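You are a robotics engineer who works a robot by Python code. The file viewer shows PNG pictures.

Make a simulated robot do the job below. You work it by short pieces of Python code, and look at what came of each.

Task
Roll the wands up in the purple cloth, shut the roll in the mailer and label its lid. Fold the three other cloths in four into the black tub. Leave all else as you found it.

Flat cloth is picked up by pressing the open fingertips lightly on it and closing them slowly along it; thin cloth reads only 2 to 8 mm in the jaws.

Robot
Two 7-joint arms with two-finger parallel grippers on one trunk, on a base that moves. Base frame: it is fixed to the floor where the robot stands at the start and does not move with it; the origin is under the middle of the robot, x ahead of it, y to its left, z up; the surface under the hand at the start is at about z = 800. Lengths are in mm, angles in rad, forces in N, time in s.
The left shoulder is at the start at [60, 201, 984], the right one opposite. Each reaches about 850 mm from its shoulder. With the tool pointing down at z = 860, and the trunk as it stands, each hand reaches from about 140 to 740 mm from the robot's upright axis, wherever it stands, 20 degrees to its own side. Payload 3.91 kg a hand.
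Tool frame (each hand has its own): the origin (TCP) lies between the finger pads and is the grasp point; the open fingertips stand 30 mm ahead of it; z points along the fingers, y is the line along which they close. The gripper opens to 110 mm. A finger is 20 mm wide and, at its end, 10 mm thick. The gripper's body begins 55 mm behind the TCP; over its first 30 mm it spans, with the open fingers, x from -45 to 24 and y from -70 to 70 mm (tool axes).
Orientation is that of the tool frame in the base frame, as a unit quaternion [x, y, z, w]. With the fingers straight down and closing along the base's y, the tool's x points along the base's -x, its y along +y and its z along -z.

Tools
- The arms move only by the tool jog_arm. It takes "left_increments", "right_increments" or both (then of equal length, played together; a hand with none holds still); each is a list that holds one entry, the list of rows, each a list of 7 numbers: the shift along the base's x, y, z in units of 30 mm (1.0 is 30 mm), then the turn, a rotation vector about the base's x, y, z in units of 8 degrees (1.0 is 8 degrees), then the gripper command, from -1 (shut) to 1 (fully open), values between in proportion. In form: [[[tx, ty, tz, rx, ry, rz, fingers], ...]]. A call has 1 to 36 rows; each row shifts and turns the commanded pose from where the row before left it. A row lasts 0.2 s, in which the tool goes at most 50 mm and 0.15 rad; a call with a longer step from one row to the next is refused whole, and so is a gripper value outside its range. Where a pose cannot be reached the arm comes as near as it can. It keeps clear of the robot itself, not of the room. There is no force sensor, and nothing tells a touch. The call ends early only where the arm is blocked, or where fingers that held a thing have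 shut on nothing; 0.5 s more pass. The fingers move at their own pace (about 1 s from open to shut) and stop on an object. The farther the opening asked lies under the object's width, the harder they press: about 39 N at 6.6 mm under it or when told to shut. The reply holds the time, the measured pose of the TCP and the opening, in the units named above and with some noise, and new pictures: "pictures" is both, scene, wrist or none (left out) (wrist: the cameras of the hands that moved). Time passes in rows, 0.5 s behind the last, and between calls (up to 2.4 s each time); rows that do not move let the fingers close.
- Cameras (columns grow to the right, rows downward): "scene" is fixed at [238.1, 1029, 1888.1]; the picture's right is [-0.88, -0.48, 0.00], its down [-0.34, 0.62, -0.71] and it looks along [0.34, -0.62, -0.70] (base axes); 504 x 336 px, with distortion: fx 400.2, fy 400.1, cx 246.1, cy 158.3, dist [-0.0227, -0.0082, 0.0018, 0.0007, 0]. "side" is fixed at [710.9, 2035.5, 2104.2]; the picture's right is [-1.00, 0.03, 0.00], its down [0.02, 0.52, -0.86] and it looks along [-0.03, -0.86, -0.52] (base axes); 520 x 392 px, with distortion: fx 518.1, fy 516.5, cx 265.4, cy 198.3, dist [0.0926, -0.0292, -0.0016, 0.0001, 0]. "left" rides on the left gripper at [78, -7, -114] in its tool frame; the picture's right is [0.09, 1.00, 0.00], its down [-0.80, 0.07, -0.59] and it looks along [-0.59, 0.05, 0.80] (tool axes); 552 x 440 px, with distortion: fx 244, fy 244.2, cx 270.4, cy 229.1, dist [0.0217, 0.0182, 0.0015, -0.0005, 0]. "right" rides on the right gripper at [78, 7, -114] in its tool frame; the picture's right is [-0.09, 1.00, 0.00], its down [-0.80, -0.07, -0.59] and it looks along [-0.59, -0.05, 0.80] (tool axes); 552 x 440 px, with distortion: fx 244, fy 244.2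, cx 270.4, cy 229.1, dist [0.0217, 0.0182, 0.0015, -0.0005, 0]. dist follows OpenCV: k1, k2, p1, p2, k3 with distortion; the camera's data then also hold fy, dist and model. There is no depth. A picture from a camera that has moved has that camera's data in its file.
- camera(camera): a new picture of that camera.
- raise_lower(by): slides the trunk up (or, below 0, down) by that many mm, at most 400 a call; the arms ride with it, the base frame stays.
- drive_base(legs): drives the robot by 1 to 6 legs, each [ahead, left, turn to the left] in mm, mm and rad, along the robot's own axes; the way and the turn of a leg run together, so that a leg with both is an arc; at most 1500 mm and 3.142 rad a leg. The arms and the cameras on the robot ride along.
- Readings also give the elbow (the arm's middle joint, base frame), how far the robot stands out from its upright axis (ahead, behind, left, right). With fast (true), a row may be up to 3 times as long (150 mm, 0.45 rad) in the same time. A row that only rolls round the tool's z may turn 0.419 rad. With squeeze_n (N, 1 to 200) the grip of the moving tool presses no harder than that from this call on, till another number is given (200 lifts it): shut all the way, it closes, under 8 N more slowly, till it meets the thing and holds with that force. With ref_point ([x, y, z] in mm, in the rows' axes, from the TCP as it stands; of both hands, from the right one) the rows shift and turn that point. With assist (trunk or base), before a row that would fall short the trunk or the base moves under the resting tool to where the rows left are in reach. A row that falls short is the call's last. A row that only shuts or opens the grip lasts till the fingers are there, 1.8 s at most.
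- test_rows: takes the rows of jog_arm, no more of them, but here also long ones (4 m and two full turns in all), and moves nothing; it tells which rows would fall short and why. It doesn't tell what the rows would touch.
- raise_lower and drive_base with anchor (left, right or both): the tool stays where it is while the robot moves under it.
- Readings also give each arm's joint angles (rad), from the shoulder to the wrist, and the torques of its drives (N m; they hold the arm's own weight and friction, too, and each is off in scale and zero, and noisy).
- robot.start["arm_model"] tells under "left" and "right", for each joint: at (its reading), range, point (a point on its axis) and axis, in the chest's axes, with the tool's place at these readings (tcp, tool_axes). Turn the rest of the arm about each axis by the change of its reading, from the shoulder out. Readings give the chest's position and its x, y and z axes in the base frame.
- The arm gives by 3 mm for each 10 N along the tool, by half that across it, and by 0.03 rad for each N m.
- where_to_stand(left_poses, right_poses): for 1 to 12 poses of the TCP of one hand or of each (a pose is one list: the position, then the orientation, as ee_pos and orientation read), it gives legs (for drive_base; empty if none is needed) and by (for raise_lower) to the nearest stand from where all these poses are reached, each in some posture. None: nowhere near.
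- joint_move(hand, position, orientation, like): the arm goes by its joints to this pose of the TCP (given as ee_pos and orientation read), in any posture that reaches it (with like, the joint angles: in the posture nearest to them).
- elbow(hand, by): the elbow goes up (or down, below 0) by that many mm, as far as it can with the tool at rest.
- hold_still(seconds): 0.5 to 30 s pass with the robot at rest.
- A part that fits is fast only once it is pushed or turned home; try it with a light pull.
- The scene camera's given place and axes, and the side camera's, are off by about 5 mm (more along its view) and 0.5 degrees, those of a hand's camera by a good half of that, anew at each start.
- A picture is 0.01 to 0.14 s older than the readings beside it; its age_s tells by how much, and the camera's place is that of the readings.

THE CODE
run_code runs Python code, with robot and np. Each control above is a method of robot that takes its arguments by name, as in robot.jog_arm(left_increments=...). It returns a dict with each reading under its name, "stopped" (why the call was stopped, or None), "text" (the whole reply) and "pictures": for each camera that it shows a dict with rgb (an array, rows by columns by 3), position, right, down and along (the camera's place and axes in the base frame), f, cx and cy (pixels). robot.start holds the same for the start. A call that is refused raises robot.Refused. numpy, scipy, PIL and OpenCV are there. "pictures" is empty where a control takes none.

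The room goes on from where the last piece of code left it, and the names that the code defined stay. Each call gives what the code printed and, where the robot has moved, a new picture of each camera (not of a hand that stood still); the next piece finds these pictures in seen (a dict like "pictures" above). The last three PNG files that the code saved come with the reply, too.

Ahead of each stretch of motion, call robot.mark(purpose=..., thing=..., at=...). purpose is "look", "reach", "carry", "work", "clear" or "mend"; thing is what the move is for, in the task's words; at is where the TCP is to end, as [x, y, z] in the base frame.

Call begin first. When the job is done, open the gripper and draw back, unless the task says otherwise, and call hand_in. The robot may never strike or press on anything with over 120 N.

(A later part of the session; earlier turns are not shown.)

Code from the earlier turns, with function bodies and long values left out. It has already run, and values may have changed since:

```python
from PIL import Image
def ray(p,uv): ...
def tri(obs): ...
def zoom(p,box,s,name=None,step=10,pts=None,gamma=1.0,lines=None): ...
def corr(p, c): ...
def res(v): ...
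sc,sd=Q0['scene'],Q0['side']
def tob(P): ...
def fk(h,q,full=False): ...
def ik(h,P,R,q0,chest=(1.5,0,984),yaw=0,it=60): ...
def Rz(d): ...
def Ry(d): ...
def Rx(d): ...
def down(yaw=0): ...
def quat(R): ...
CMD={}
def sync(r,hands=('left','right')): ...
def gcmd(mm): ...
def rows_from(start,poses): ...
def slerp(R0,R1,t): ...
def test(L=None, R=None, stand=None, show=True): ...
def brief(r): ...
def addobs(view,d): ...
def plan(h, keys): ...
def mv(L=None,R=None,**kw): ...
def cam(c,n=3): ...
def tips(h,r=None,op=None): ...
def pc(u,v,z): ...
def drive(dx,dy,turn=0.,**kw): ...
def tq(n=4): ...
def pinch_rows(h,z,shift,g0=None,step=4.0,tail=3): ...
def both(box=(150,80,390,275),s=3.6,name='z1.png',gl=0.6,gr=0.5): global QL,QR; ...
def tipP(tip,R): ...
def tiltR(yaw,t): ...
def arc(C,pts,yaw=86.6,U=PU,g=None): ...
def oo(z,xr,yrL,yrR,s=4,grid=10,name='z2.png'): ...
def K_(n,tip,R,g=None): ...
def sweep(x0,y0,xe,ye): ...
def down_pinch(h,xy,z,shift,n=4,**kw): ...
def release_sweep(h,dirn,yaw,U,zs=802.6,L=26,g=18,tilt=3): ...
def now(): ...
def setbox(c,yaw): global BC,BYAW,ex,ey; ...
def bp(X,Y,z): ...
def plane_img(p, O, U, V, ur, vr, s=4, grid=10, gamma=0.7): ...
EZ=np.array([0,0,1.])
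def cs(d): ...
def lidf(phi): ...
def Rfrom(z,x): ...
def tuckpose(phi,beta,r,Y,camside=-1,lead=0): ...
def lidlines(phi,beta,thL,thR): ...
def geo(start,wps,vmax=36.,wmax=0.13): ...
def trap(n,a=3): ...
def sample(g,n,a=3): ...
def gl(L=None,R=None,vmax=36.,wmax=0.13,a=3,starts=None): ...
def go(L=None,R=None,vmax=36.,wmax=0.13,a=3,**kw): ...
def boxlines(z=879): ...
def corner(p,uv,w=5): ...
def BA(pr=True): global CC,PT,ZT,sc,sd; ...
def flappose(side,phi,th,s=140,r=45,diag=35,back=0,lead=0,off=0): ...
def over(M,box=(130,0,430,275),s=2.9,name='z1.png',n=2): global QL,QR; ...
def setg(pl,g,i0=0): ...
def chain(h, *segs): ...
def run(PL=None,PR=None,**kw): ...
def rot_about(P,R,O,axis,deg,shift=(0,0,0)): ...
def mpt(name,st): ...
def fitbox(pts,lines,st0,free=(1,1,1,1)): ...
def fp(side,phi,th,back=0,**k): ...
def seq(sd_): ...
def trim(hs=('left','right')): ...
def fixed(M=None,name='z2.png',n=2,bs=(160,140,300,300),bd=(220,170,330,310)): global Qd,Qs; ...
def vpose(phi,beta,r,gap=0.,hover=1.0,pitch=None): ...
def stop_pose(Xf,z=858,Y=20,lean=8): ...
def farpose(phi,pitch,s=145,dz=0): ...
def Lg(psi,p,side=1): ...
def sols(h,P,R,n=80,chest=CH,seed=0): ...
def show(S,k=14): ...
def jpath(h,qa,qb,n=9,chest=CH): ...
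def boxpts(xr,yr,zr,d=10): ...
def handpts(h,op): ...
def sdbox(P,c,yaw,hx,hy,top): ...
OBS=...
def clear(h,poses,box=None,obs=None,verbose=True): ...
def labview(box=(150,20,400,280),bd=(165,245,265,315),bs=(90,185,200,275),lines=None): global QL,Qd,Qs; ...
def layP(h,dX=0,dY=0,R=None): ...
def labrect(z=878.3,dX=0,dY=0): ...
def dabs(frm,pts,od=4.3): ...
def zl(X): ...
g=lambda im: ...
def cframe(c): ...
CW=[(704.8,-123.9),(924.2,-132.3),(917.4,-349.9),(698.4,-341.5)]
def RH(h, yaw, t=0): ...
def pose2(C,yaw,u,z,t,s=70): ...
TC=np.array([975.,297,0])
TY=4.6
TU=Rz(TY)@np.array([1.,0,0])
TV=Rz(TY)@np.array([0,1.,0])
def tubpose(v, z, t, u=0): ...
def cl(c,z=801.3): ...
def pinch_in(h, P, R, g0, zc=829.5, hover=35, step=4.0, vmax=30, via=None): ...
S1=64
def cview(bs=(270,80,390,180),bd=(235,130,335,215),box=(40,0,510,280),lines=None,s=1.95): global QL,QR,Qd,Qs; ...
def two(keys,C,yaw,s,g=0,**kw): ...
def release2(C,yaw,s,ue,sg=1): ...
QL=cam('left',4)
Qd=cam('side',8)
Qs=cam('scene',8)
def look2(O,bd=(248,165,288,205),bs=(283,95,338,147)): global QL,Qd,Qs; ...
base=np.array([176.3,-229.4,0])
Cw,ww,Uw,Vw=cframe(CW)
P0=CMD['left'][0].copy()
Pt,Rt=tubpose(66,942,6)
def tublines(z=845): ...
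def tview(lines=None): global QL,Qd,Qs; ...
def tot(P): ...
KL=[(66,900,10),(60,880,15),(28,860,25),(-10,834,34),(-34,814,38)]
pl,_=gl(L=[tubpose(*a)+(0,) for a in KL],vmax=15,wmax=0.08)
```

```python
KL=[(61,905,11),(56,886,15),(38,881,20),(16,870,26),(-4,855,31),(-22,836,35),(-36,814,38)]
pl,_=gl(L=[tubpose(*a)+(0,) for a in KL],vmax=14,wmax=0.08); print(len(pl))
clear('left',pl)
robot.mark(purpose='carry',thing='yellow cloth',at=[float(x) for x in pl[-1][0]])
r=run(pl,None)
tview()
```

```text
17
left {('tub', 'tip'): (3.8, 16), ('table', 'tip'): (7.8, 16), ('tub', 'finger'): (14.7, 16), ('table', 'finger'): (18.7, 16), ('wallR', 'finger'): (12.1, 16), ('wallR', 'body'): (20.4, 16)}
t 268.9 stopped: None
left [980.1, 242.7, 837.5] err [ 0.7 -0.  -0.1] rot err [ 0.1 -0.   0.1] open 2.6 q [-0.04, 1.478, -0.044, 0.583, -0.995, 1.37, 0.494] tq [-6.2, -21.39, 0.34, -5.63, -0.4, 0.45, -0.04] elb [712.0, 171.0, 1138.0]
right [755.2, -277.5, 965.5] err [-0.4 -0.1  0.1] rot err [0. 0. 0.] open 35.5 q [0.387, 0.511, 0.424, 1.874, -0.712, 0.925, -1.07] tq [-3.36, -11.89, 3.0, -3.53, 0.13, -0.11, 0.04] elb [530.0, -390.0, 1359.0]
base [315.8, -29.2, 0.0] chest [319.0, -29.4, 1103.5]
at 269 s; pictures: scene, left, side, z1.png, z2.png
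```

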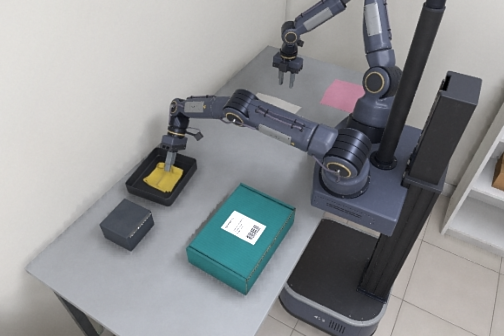

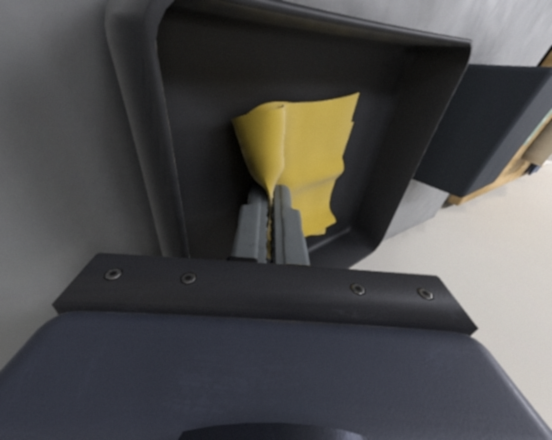

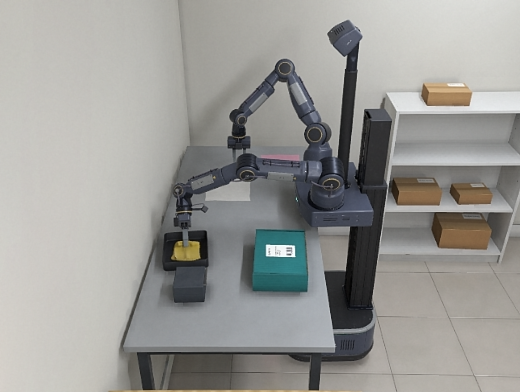

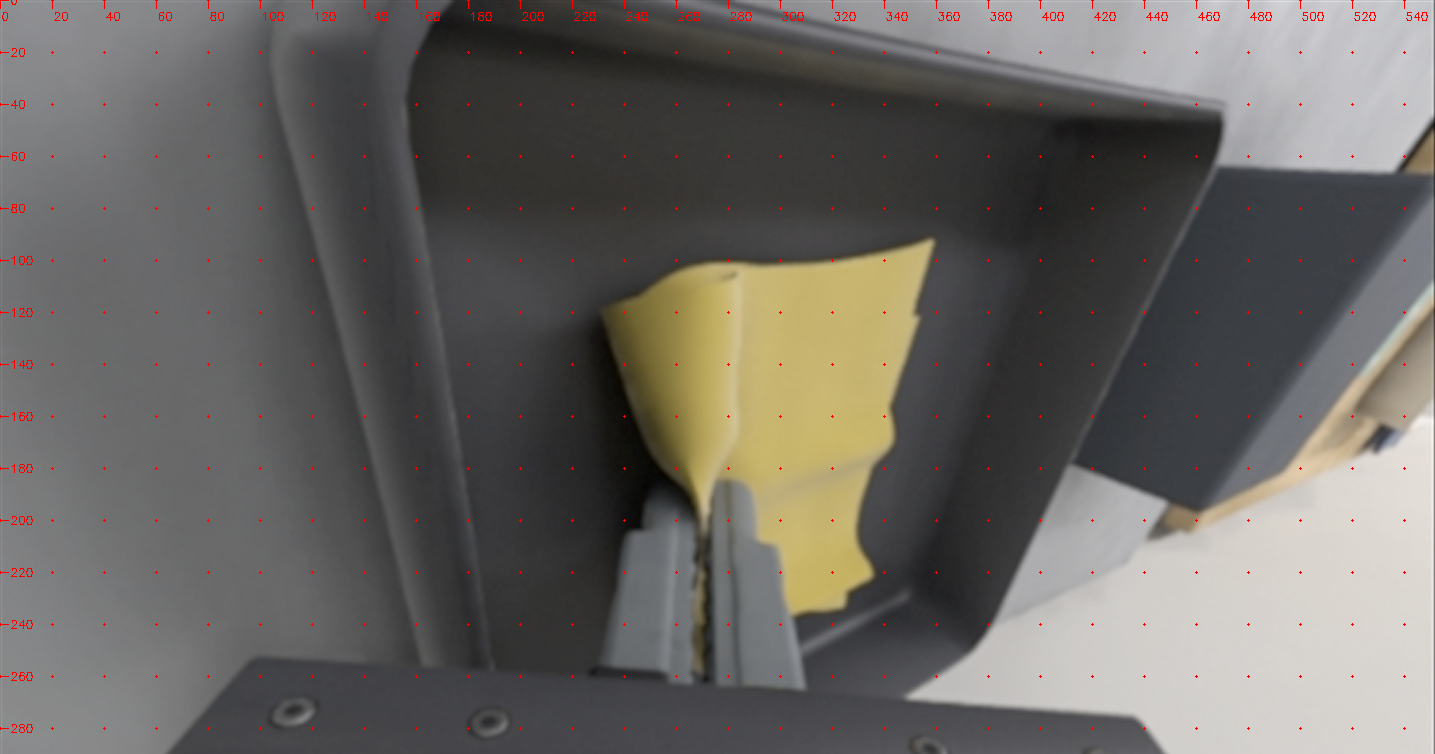

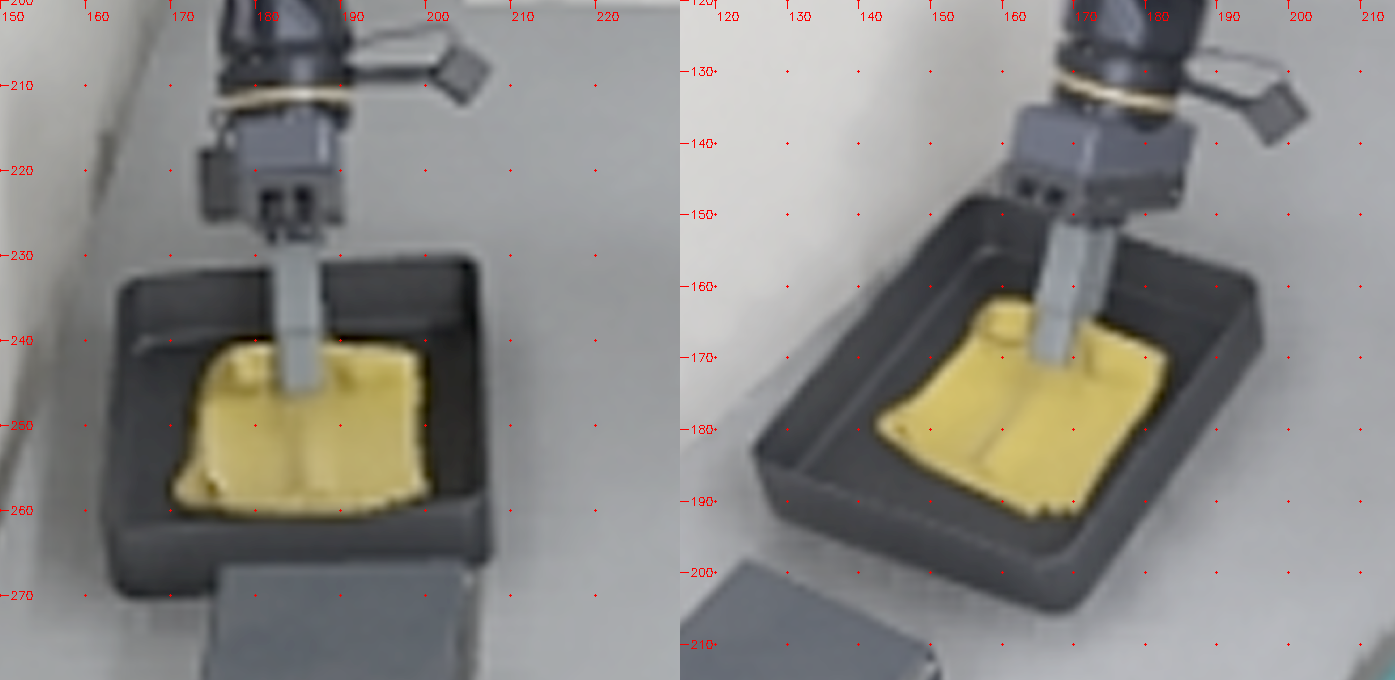

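```python
def tubrelease(v0,z0,zs):
    K=[(1,v0,z0+0.05,38,15),(2,v0-1,z0+4.5,37,15),(3,v0-11,z0+3,23,15),(2,v0-21,zs+1,10,15),(2,v0-30,zs,0,15),(2,v0-31,zs+22,0,15),(3,v0-25,zs+75,0,24)]
    return plan('left',[(n,)+tubpose(v,z,t)+(g,) for n,v,z,t,g in K])
pl=tubrelease(-36,814,812); clear('left',pl)
robot.mark(purpose='clear',thing='yellow cloth',at=[float(x) for x in pl[-1][0]])
r=run(pl,None)
tview()
a=plane_img(QL,TC+EZ*808,-TV,TU,(-110,110),(-95,95),s=4.5,grid=10,gamma=0.9); Image.fromarray(a).save('z3.png')
```

```text
left {('tub', 'tip'): (-0.7, 0), ('table', 'tip'): (3.3, 0), ('wallR', 'tip'): (13.5, 11), ('tub', 'finger'): (10.1, 0), ('table', 'finger'): (14.1, 0), ('wallR', 'finger'): (5.2, 0), ('wallR', 'body'): (20.4, 0)}
t 272.8 stopped: None
left [980.1, 236.0, 916.8] err [ 0.2 -0.2 -0.2] rot err [ 0.   0.  -0.1] open 23.6 q [0.195, 1.162, 0.314, 0.747, -0.668, 1.292, 0.211] tq [-5.71, -21.44, 2.05, -4.81, 0.02, 0.03, 0.06] elb [680.0, 275.0, 1209.0]
right [755.3, -277.1, 965.6] err [-0.3  0.3  0.2] rot err [0. 0. 0.] open 35.5 q [0.387, 0.511, 0.424, 1.874, -0.712, 0.927, -1.07] tq [-3.16, -12.03, 2.76, -3.5, 0.11, -0.13, 0.03] elb [530.0, -390.0, 1359.0]
base [315.8, -29.2, 0.0] chest [318.9, -29.0, 1103.2]
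at 273 s; pictures: scene, left, side, z1.png, z2.png, z3.png
```

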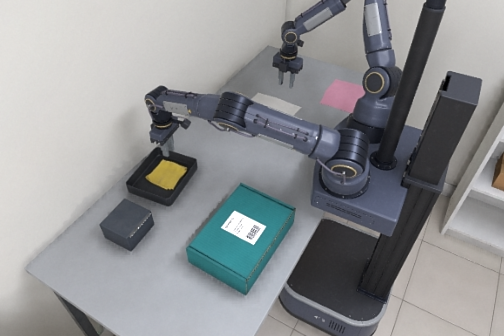

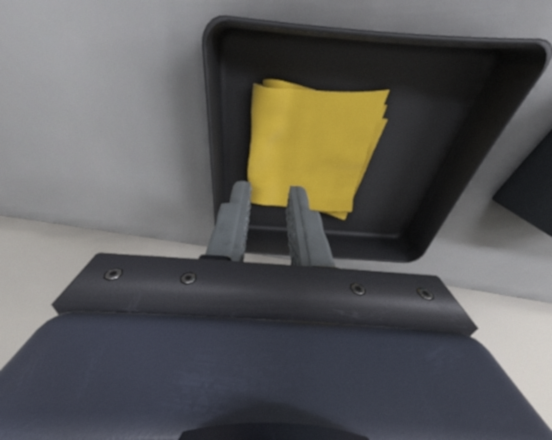

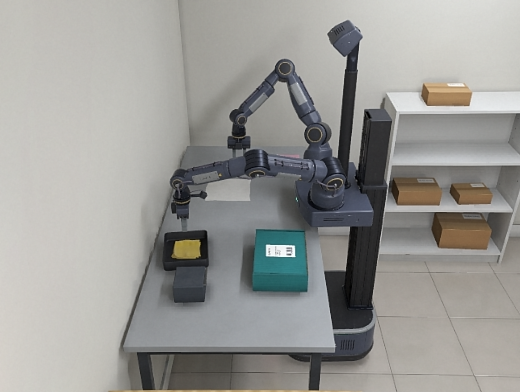

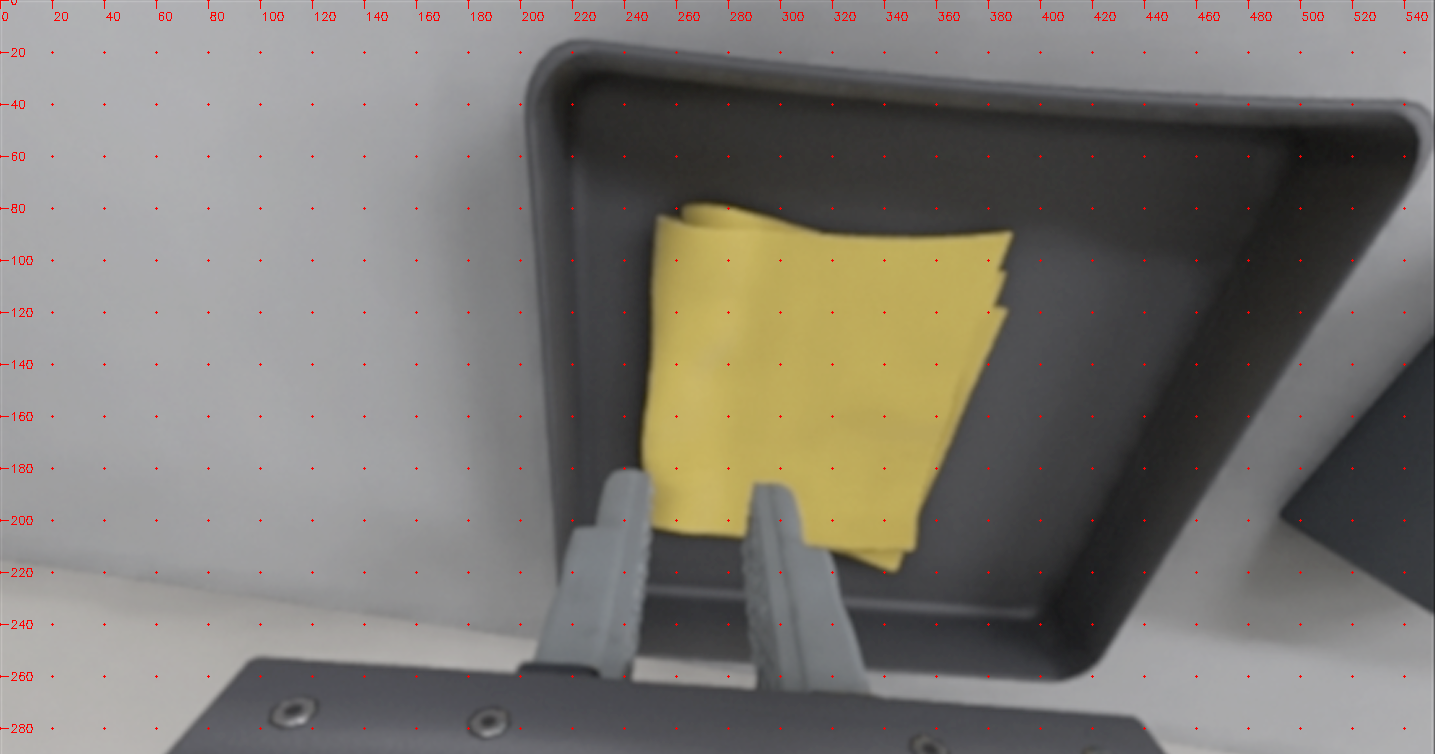

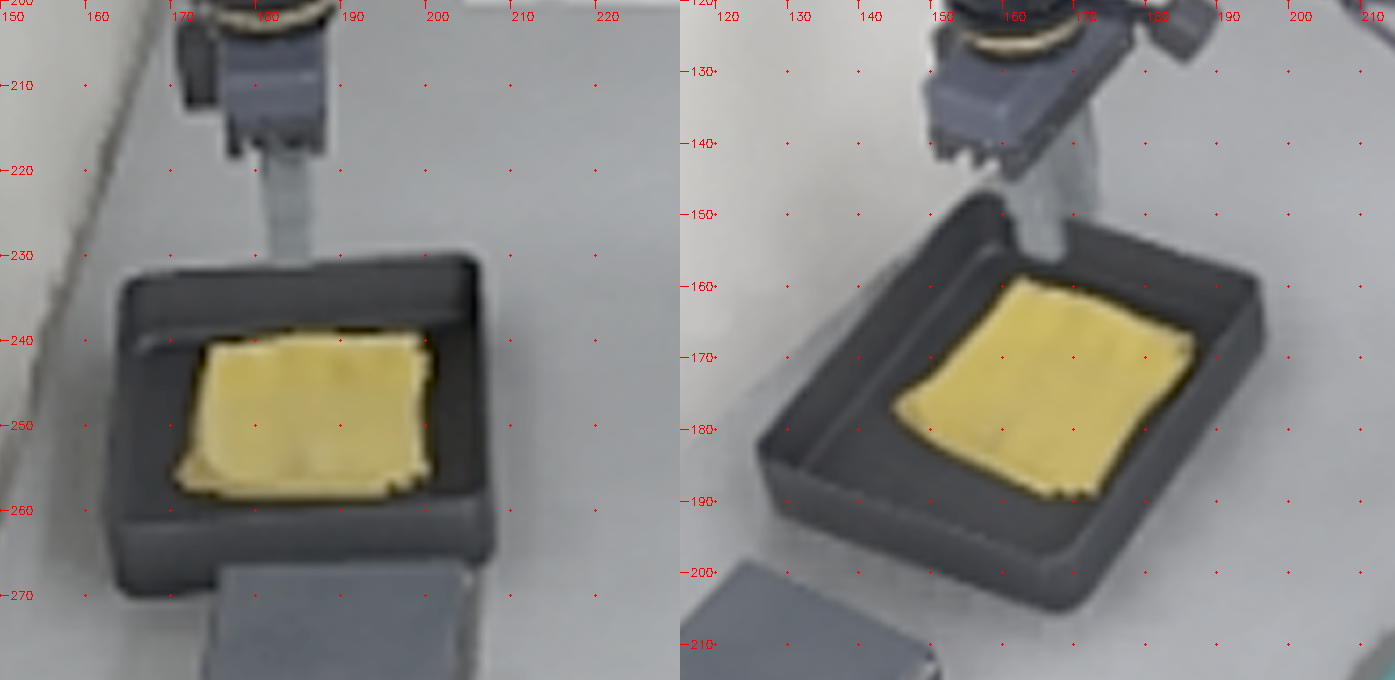

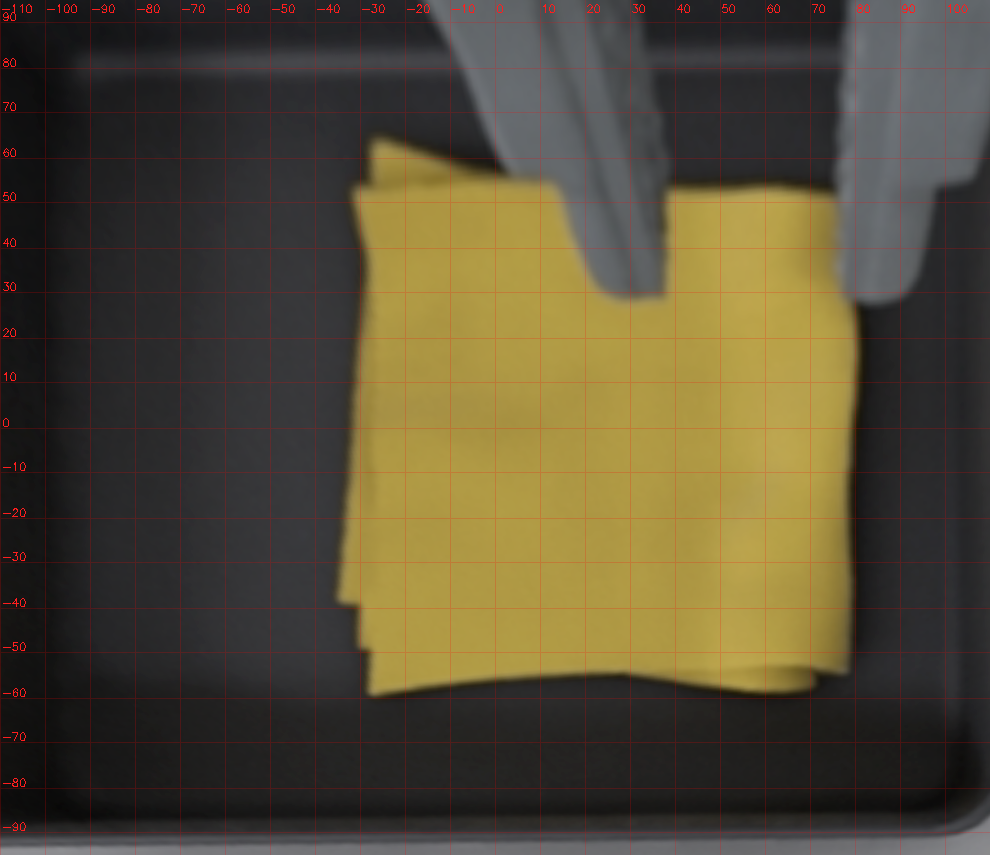

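```python
QR=cam('right',4)
a=plane_img(QR,Cw+EZ*801.3,-Vw,Uw,(-135,135),(-135,135),s=3.6,grid=10,gamma=0.6)
b=plane_img(sd,Cw+EZ*801.3,-Vw,Uw,(-135,135),(-135,135),s=3.6,grid=10,gamma=1.5)
Image.fromarray(np.hstack([a,b])).save('z1.png')
```

```text
at 273 s; pictures: z1.png
```

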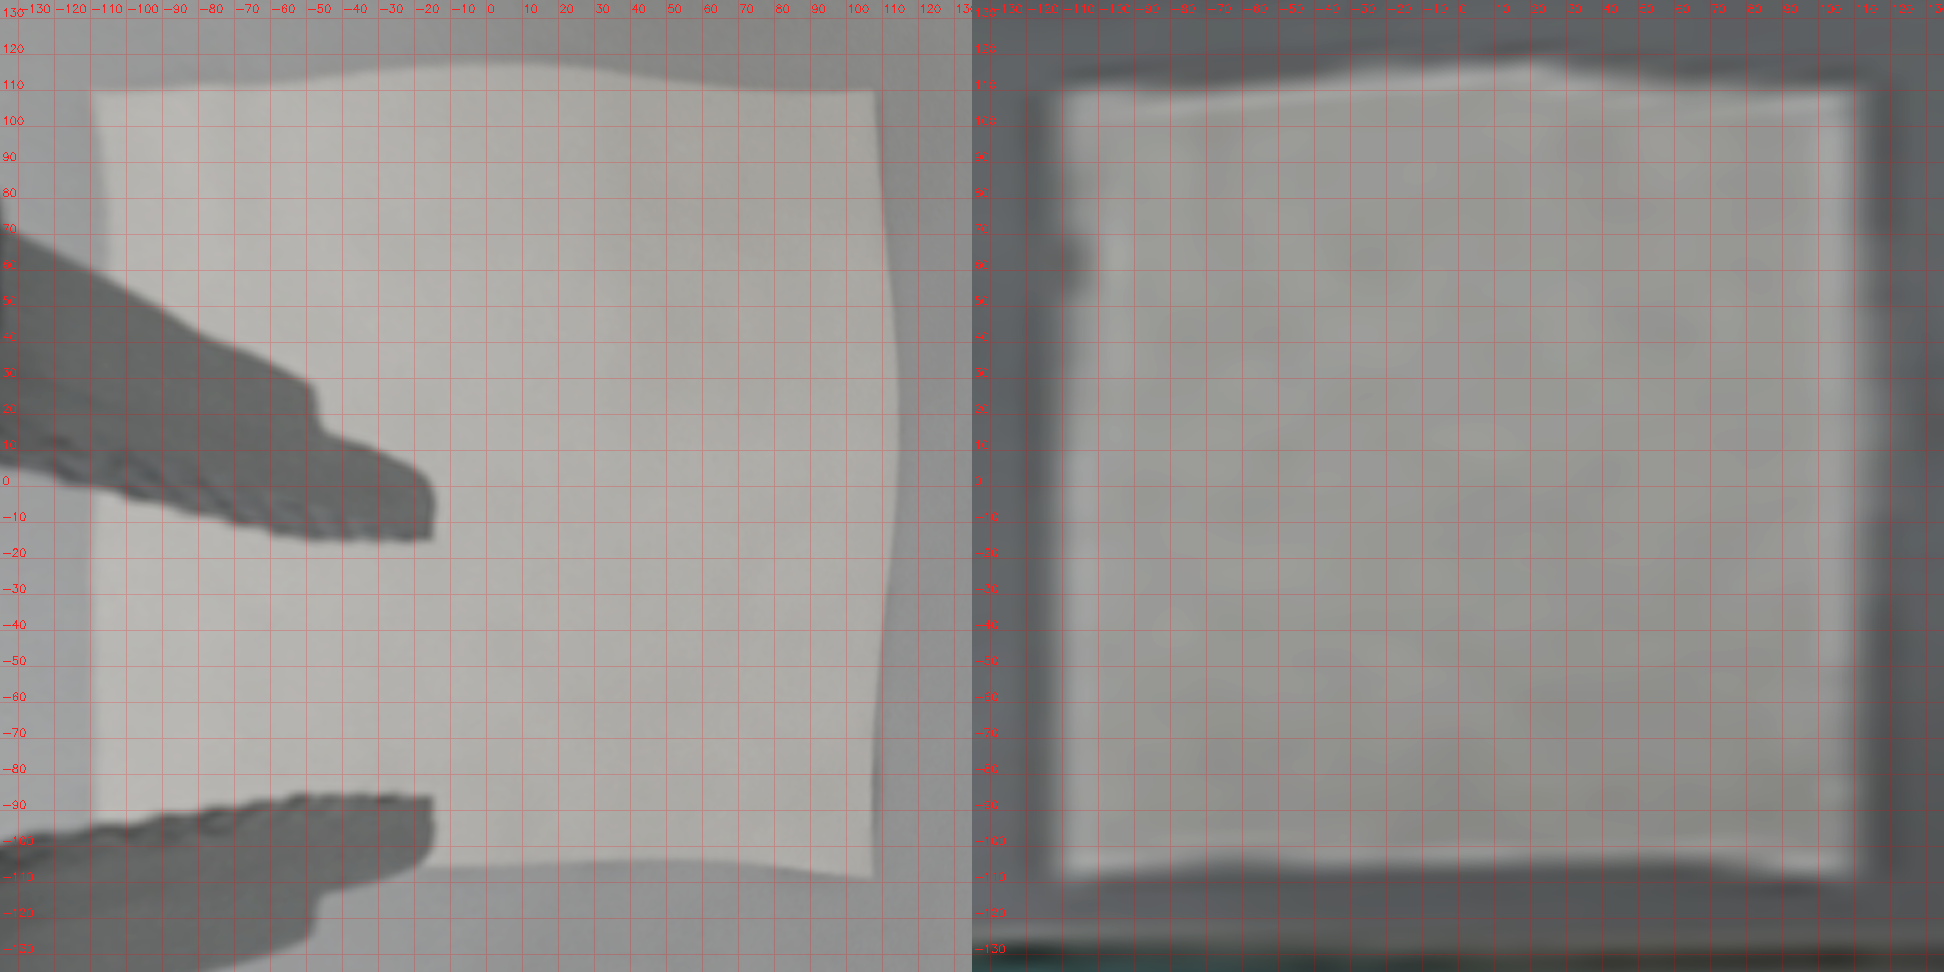

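```python
C,yw,U,V=Cw,ww,Uw,Vw
C1=C+U*2.5
k=pose2(C1,yw,0,800,0,S1)
wl,tl=pinch_in('left',k['left'][0],k['left'][1],36,via=[(np.array([915,90,935.]),down(-32),30),(np.array([835,-125,905.]),down(-80),36)])
wr,tr=pinch_in('right',k['right'][0],k['right'][1],36)
pl,_=gl(L=wl,vmax=38); _,pr=gl(R=wr,vmax=22)
pr=[tuple(CMD['right'])]*(len(pl)-len(pr))+pr
print(len(pl),len(tl)); clear('left',pl[:-3])
robot.mark(purpose='reach',thing='white cloth',at=[float(x) for x in tl[-1][0]])
r=run(pl+tl,pr+tr,squeeze_n=25)
cview(bs=(215,70,335,170),bd=(185,135,285,220))
```

```text
17 13
left {}
t 281.0 stopped: None
left [816.0, -173.9, 831.7] err [ 0.1 -0.9  2.2] rot err [-0.1 -0.2  0.2] open 1.8 q [-0.347, 1.459, 0.52, 1.061, -0.977, 1.1, -0.478] tq [-4.06, -16.62, 2.35, -2.1, 0.04, 0.05, 0.01] elb [692.0, 78.0, 1178.0]
right [811.3, -301.5, 831.7] err [-0.2 -0.6  2.2] rot err [-0.  -0.2 -0.3] open 1.8 q [0.389, 0.895, 0.265, 1.646, -0.881, 0.738, -1.058] tq [-3.31, -13.71, 1.84, -1.89, 0.04, -0.07, 0.02] elb [621.0, -396.0, 1268.0]
base [315.8, -29.2, 0.0] chest [318.3, -29.9, 1103.4]
at 281 s; pictures: scene, right, left, side, z1.png, z2.png
```

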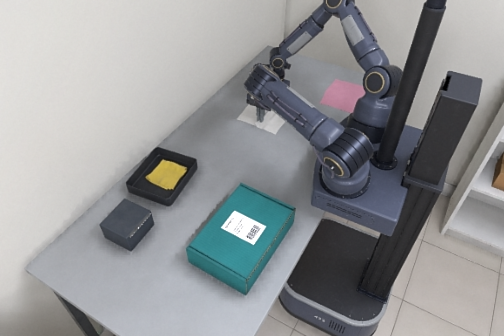

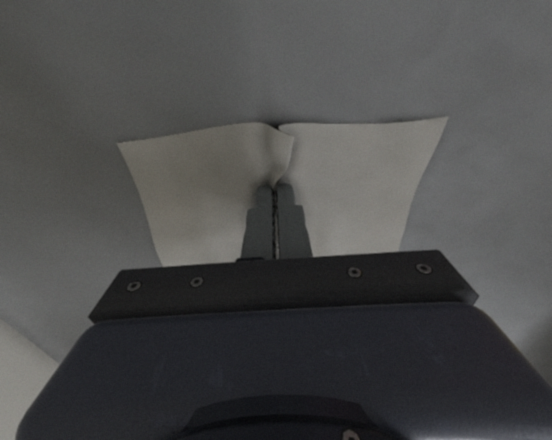

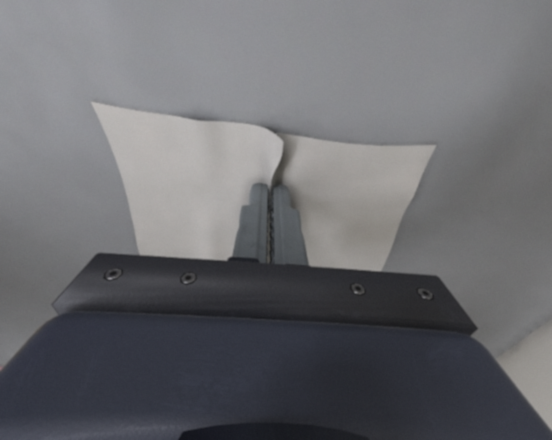

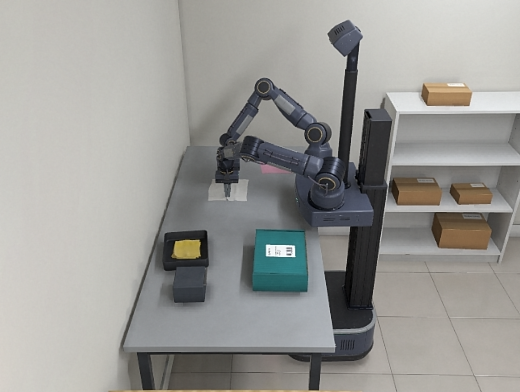

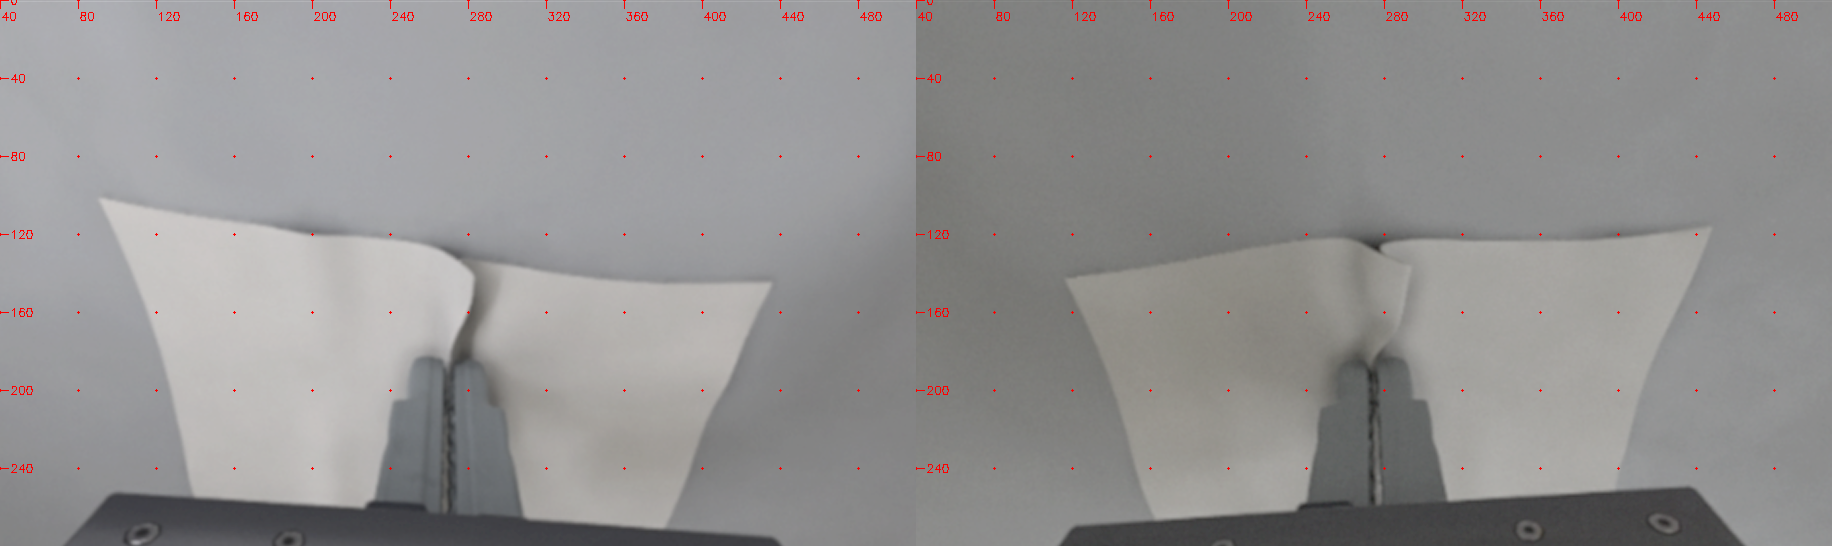

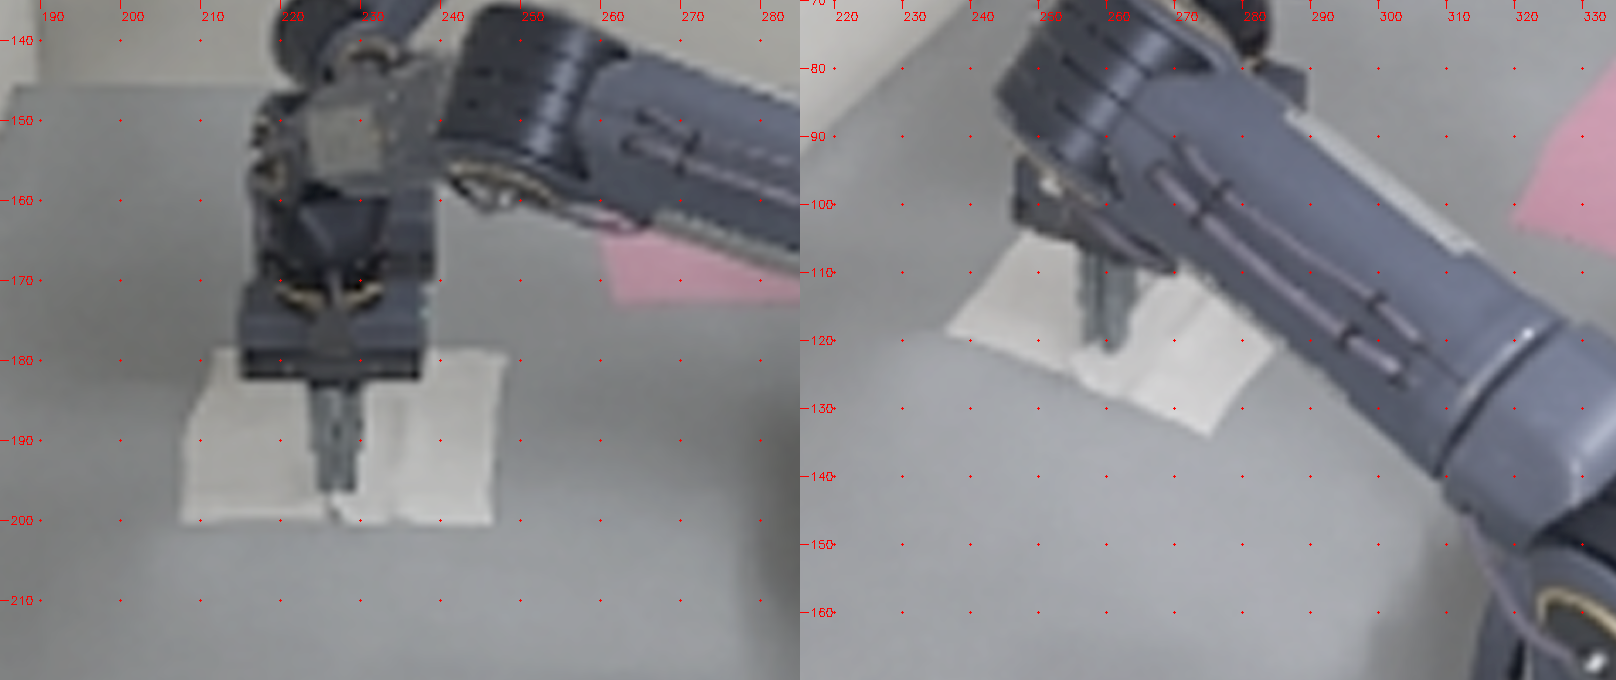

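```python
def liftlay(C1,yw,sg,u0=0):
    pl,pr=two([(u0*0.3,860,0),(u0,918,0)],C1,yw,S1,vmax=19)
    st={'left':list(pl[-1]),'right':list(pr[-1])}
    a,b=two([(u0+sg*u,z,sg*t) for u,z,t in[(14,899,8),(48,871,20),(90,835,33),(118,809.5,40)]],C1,yw,S1,vmax=16,wmax=0.08,starts=st)
    return pl+[pl[-1]]+a,pr+[pr[-1]]+b
pl,pr=liftlay(C1,yw,-1,u0=10)
print(len(pl))
robot.mark(purpose='work',thing='white cloth',at=[float(x) for x in pl[-1][0]])
r=run(pl,pr)
cview(bs=(215,70,335,170),bd=(195,135,295,220))
```

```text
26
t 286.7 stopped: None
left [688.7, -168.9, 832.5] err [ 0.  -0.2  0. ] rot err [ 0.   0.1 -0. ] open 1.8 q [-0.826, 1.309, 0.185, 1.831, -1.857, 0.925, 0.97] tq [-2.83, -17.53, 1.68, -1.92, -0.15, 0.63, -0.07] elb [597.0, -23.0, 1266.0]
right [684.4, -296.7, 832.4] err [ 0.1 -0.1 -0.1] rot err [-0.2  0.2  0.2] open 1.8 q [1.312, 1.178, 0.845, 2.468, -2.845, 1.056, 0.054] tq [-1.66, -11.34, 3.47, 3.08, -0.57, -0.04, 0.05] elb [456.0, -558.0, 1120.0]
base [315.8, -29.2, 0.0] chest [317.6, -30.8, 1101.7]
at 287 s; pictures: scene, right, left, side, z1.png, z2.png
```

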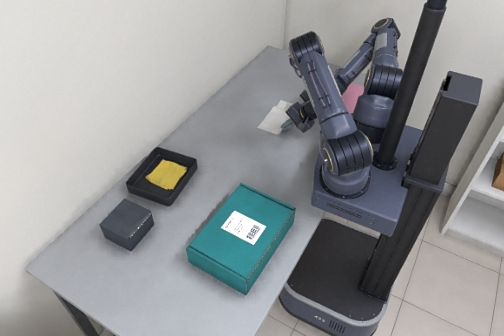

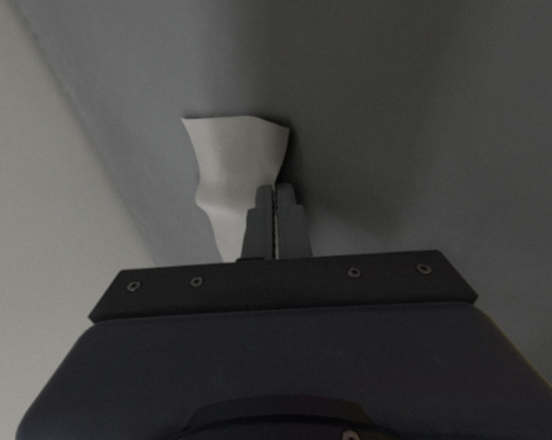

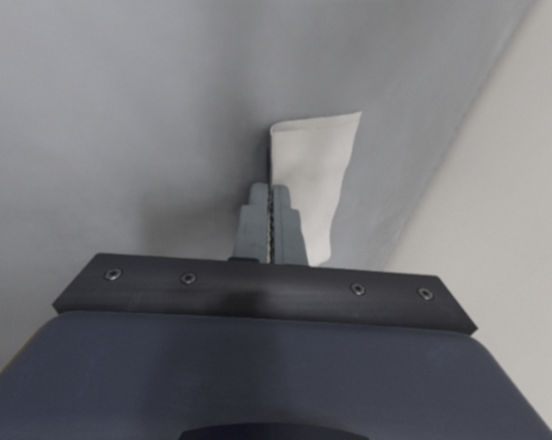

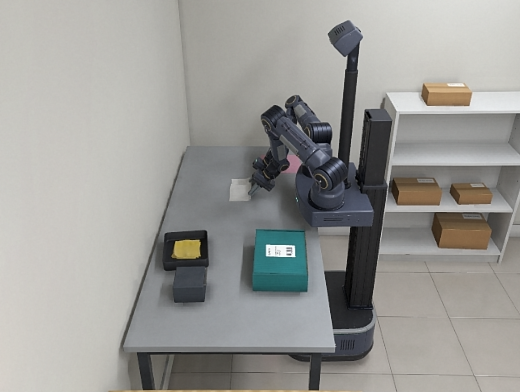

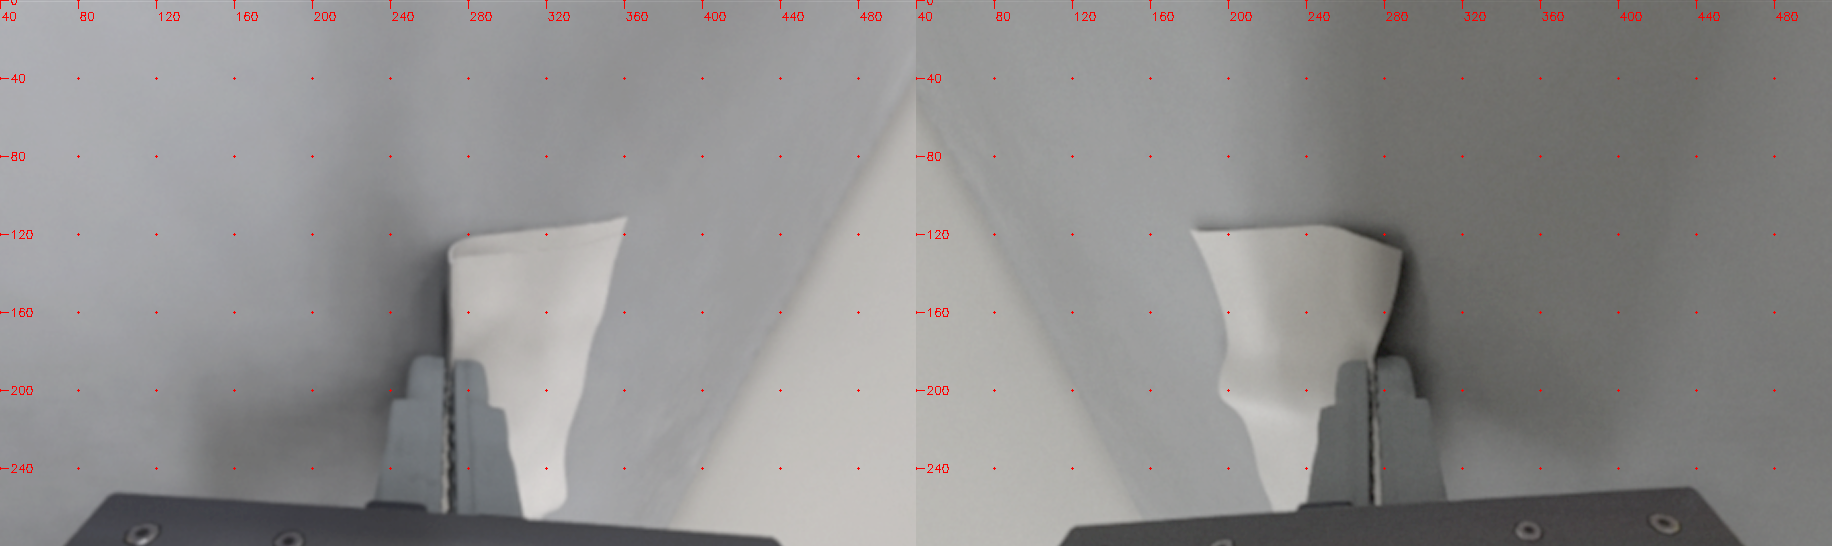

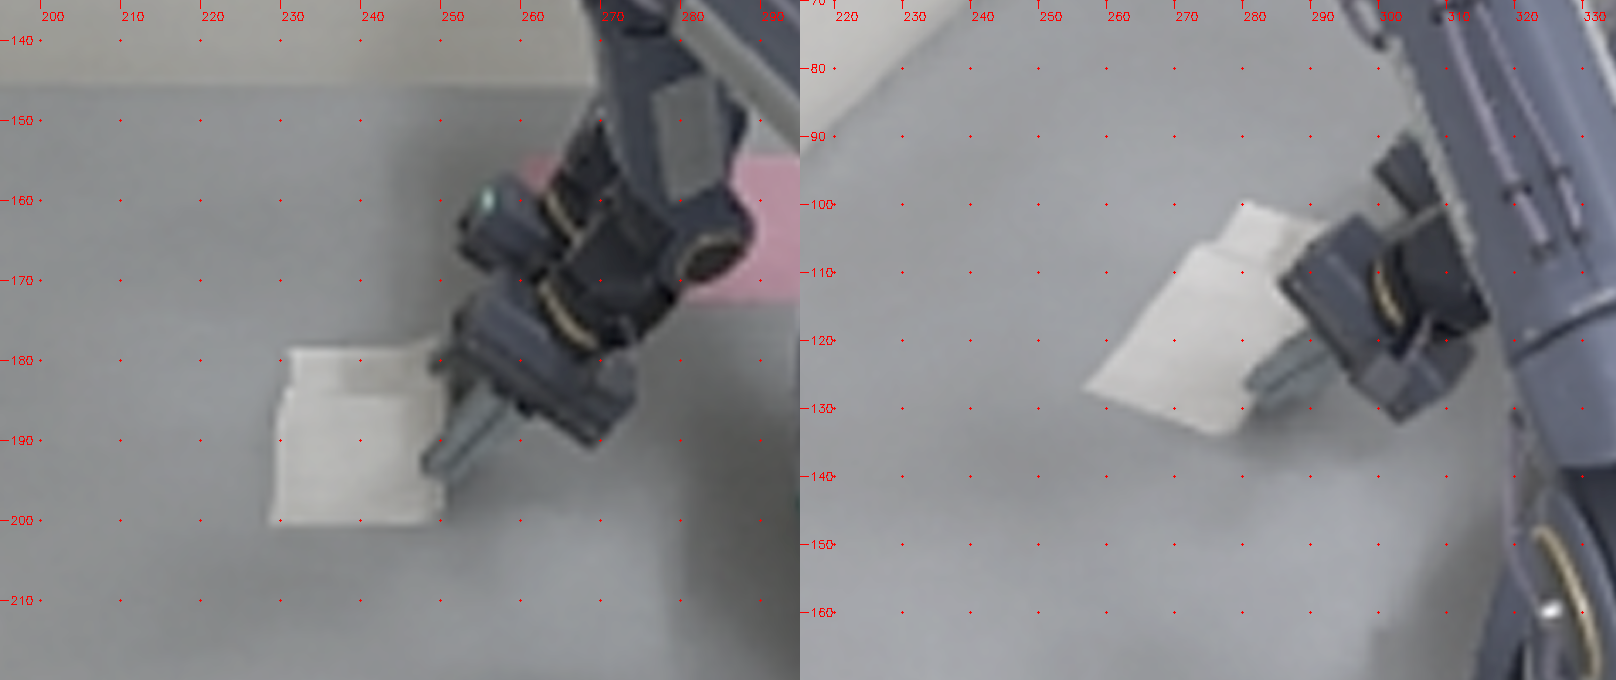

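```python
o=release2(C1,yw,S1,-108,sg=-1)
Ch=C1-U*66
Rl2=down(yw)
PRw=np.array([700,-450,965.])
kl=o['left']+[(3,pose2(C1,yw,-148,830,0,S1)['left'][0],RH('left',yw+10),24),(6,np.r_[(Ch-U*70+V*28)[:2],892],down(yw-40),50),(7,np.r_[(Ch-U*54)[:2],892],Rl2,80)]
kr=o['right']+[(3,pose2(C1,yw,-146,838,0,S1+12)['right'][0],RH('right',yw),24),(5,np.array([685,-405,935.]),down(89),36),(5,PRw,down(90),36)]
pl=plan('left',kl); pr=plan('right',kr)
robot.mark(purpose='clear',thing='white cloth',at=[float(x) for x in pl[-1][0]])
r=run(pl,pr)
if r: look2(Ch,bd=(222,168,262,208),bs=(250,92,305,142))
```

```text
t 292.9 stopped: None
left [694.3, -233.7, 891.8] err [ 0.5 -0.8 -0.2] rot err [-0.1  0.   0. ] open 79.8 q [-0.668, 1.258, 0.34, 1.321, -0.688, 0.986, 1.288] tq [-3.41, -19.49, 2.68, -3.83, -0.02, -0.15, -0.03] elb [628.0, 21.0, 1269.0]
right [699.6, -450.0, 964.9] err [-0.4  0.  -0.1] rot err [-0.2 -0.   0. ] open 36.8 q [1.346, 0.599, 1.134, 1.841, -1.0, 1.138, -1.382] tq [-1.66, -12.68, 4.39, -2.76, 0.12, -0.13, 0.02] elb [419.0, -500.0, 1302.0]
base [315.8, -29.2, 0.0] chest [317.9, -30.9, 1103.3]
at 293 s; pictures: scene, right, left, side, z3.png, z2.png
```

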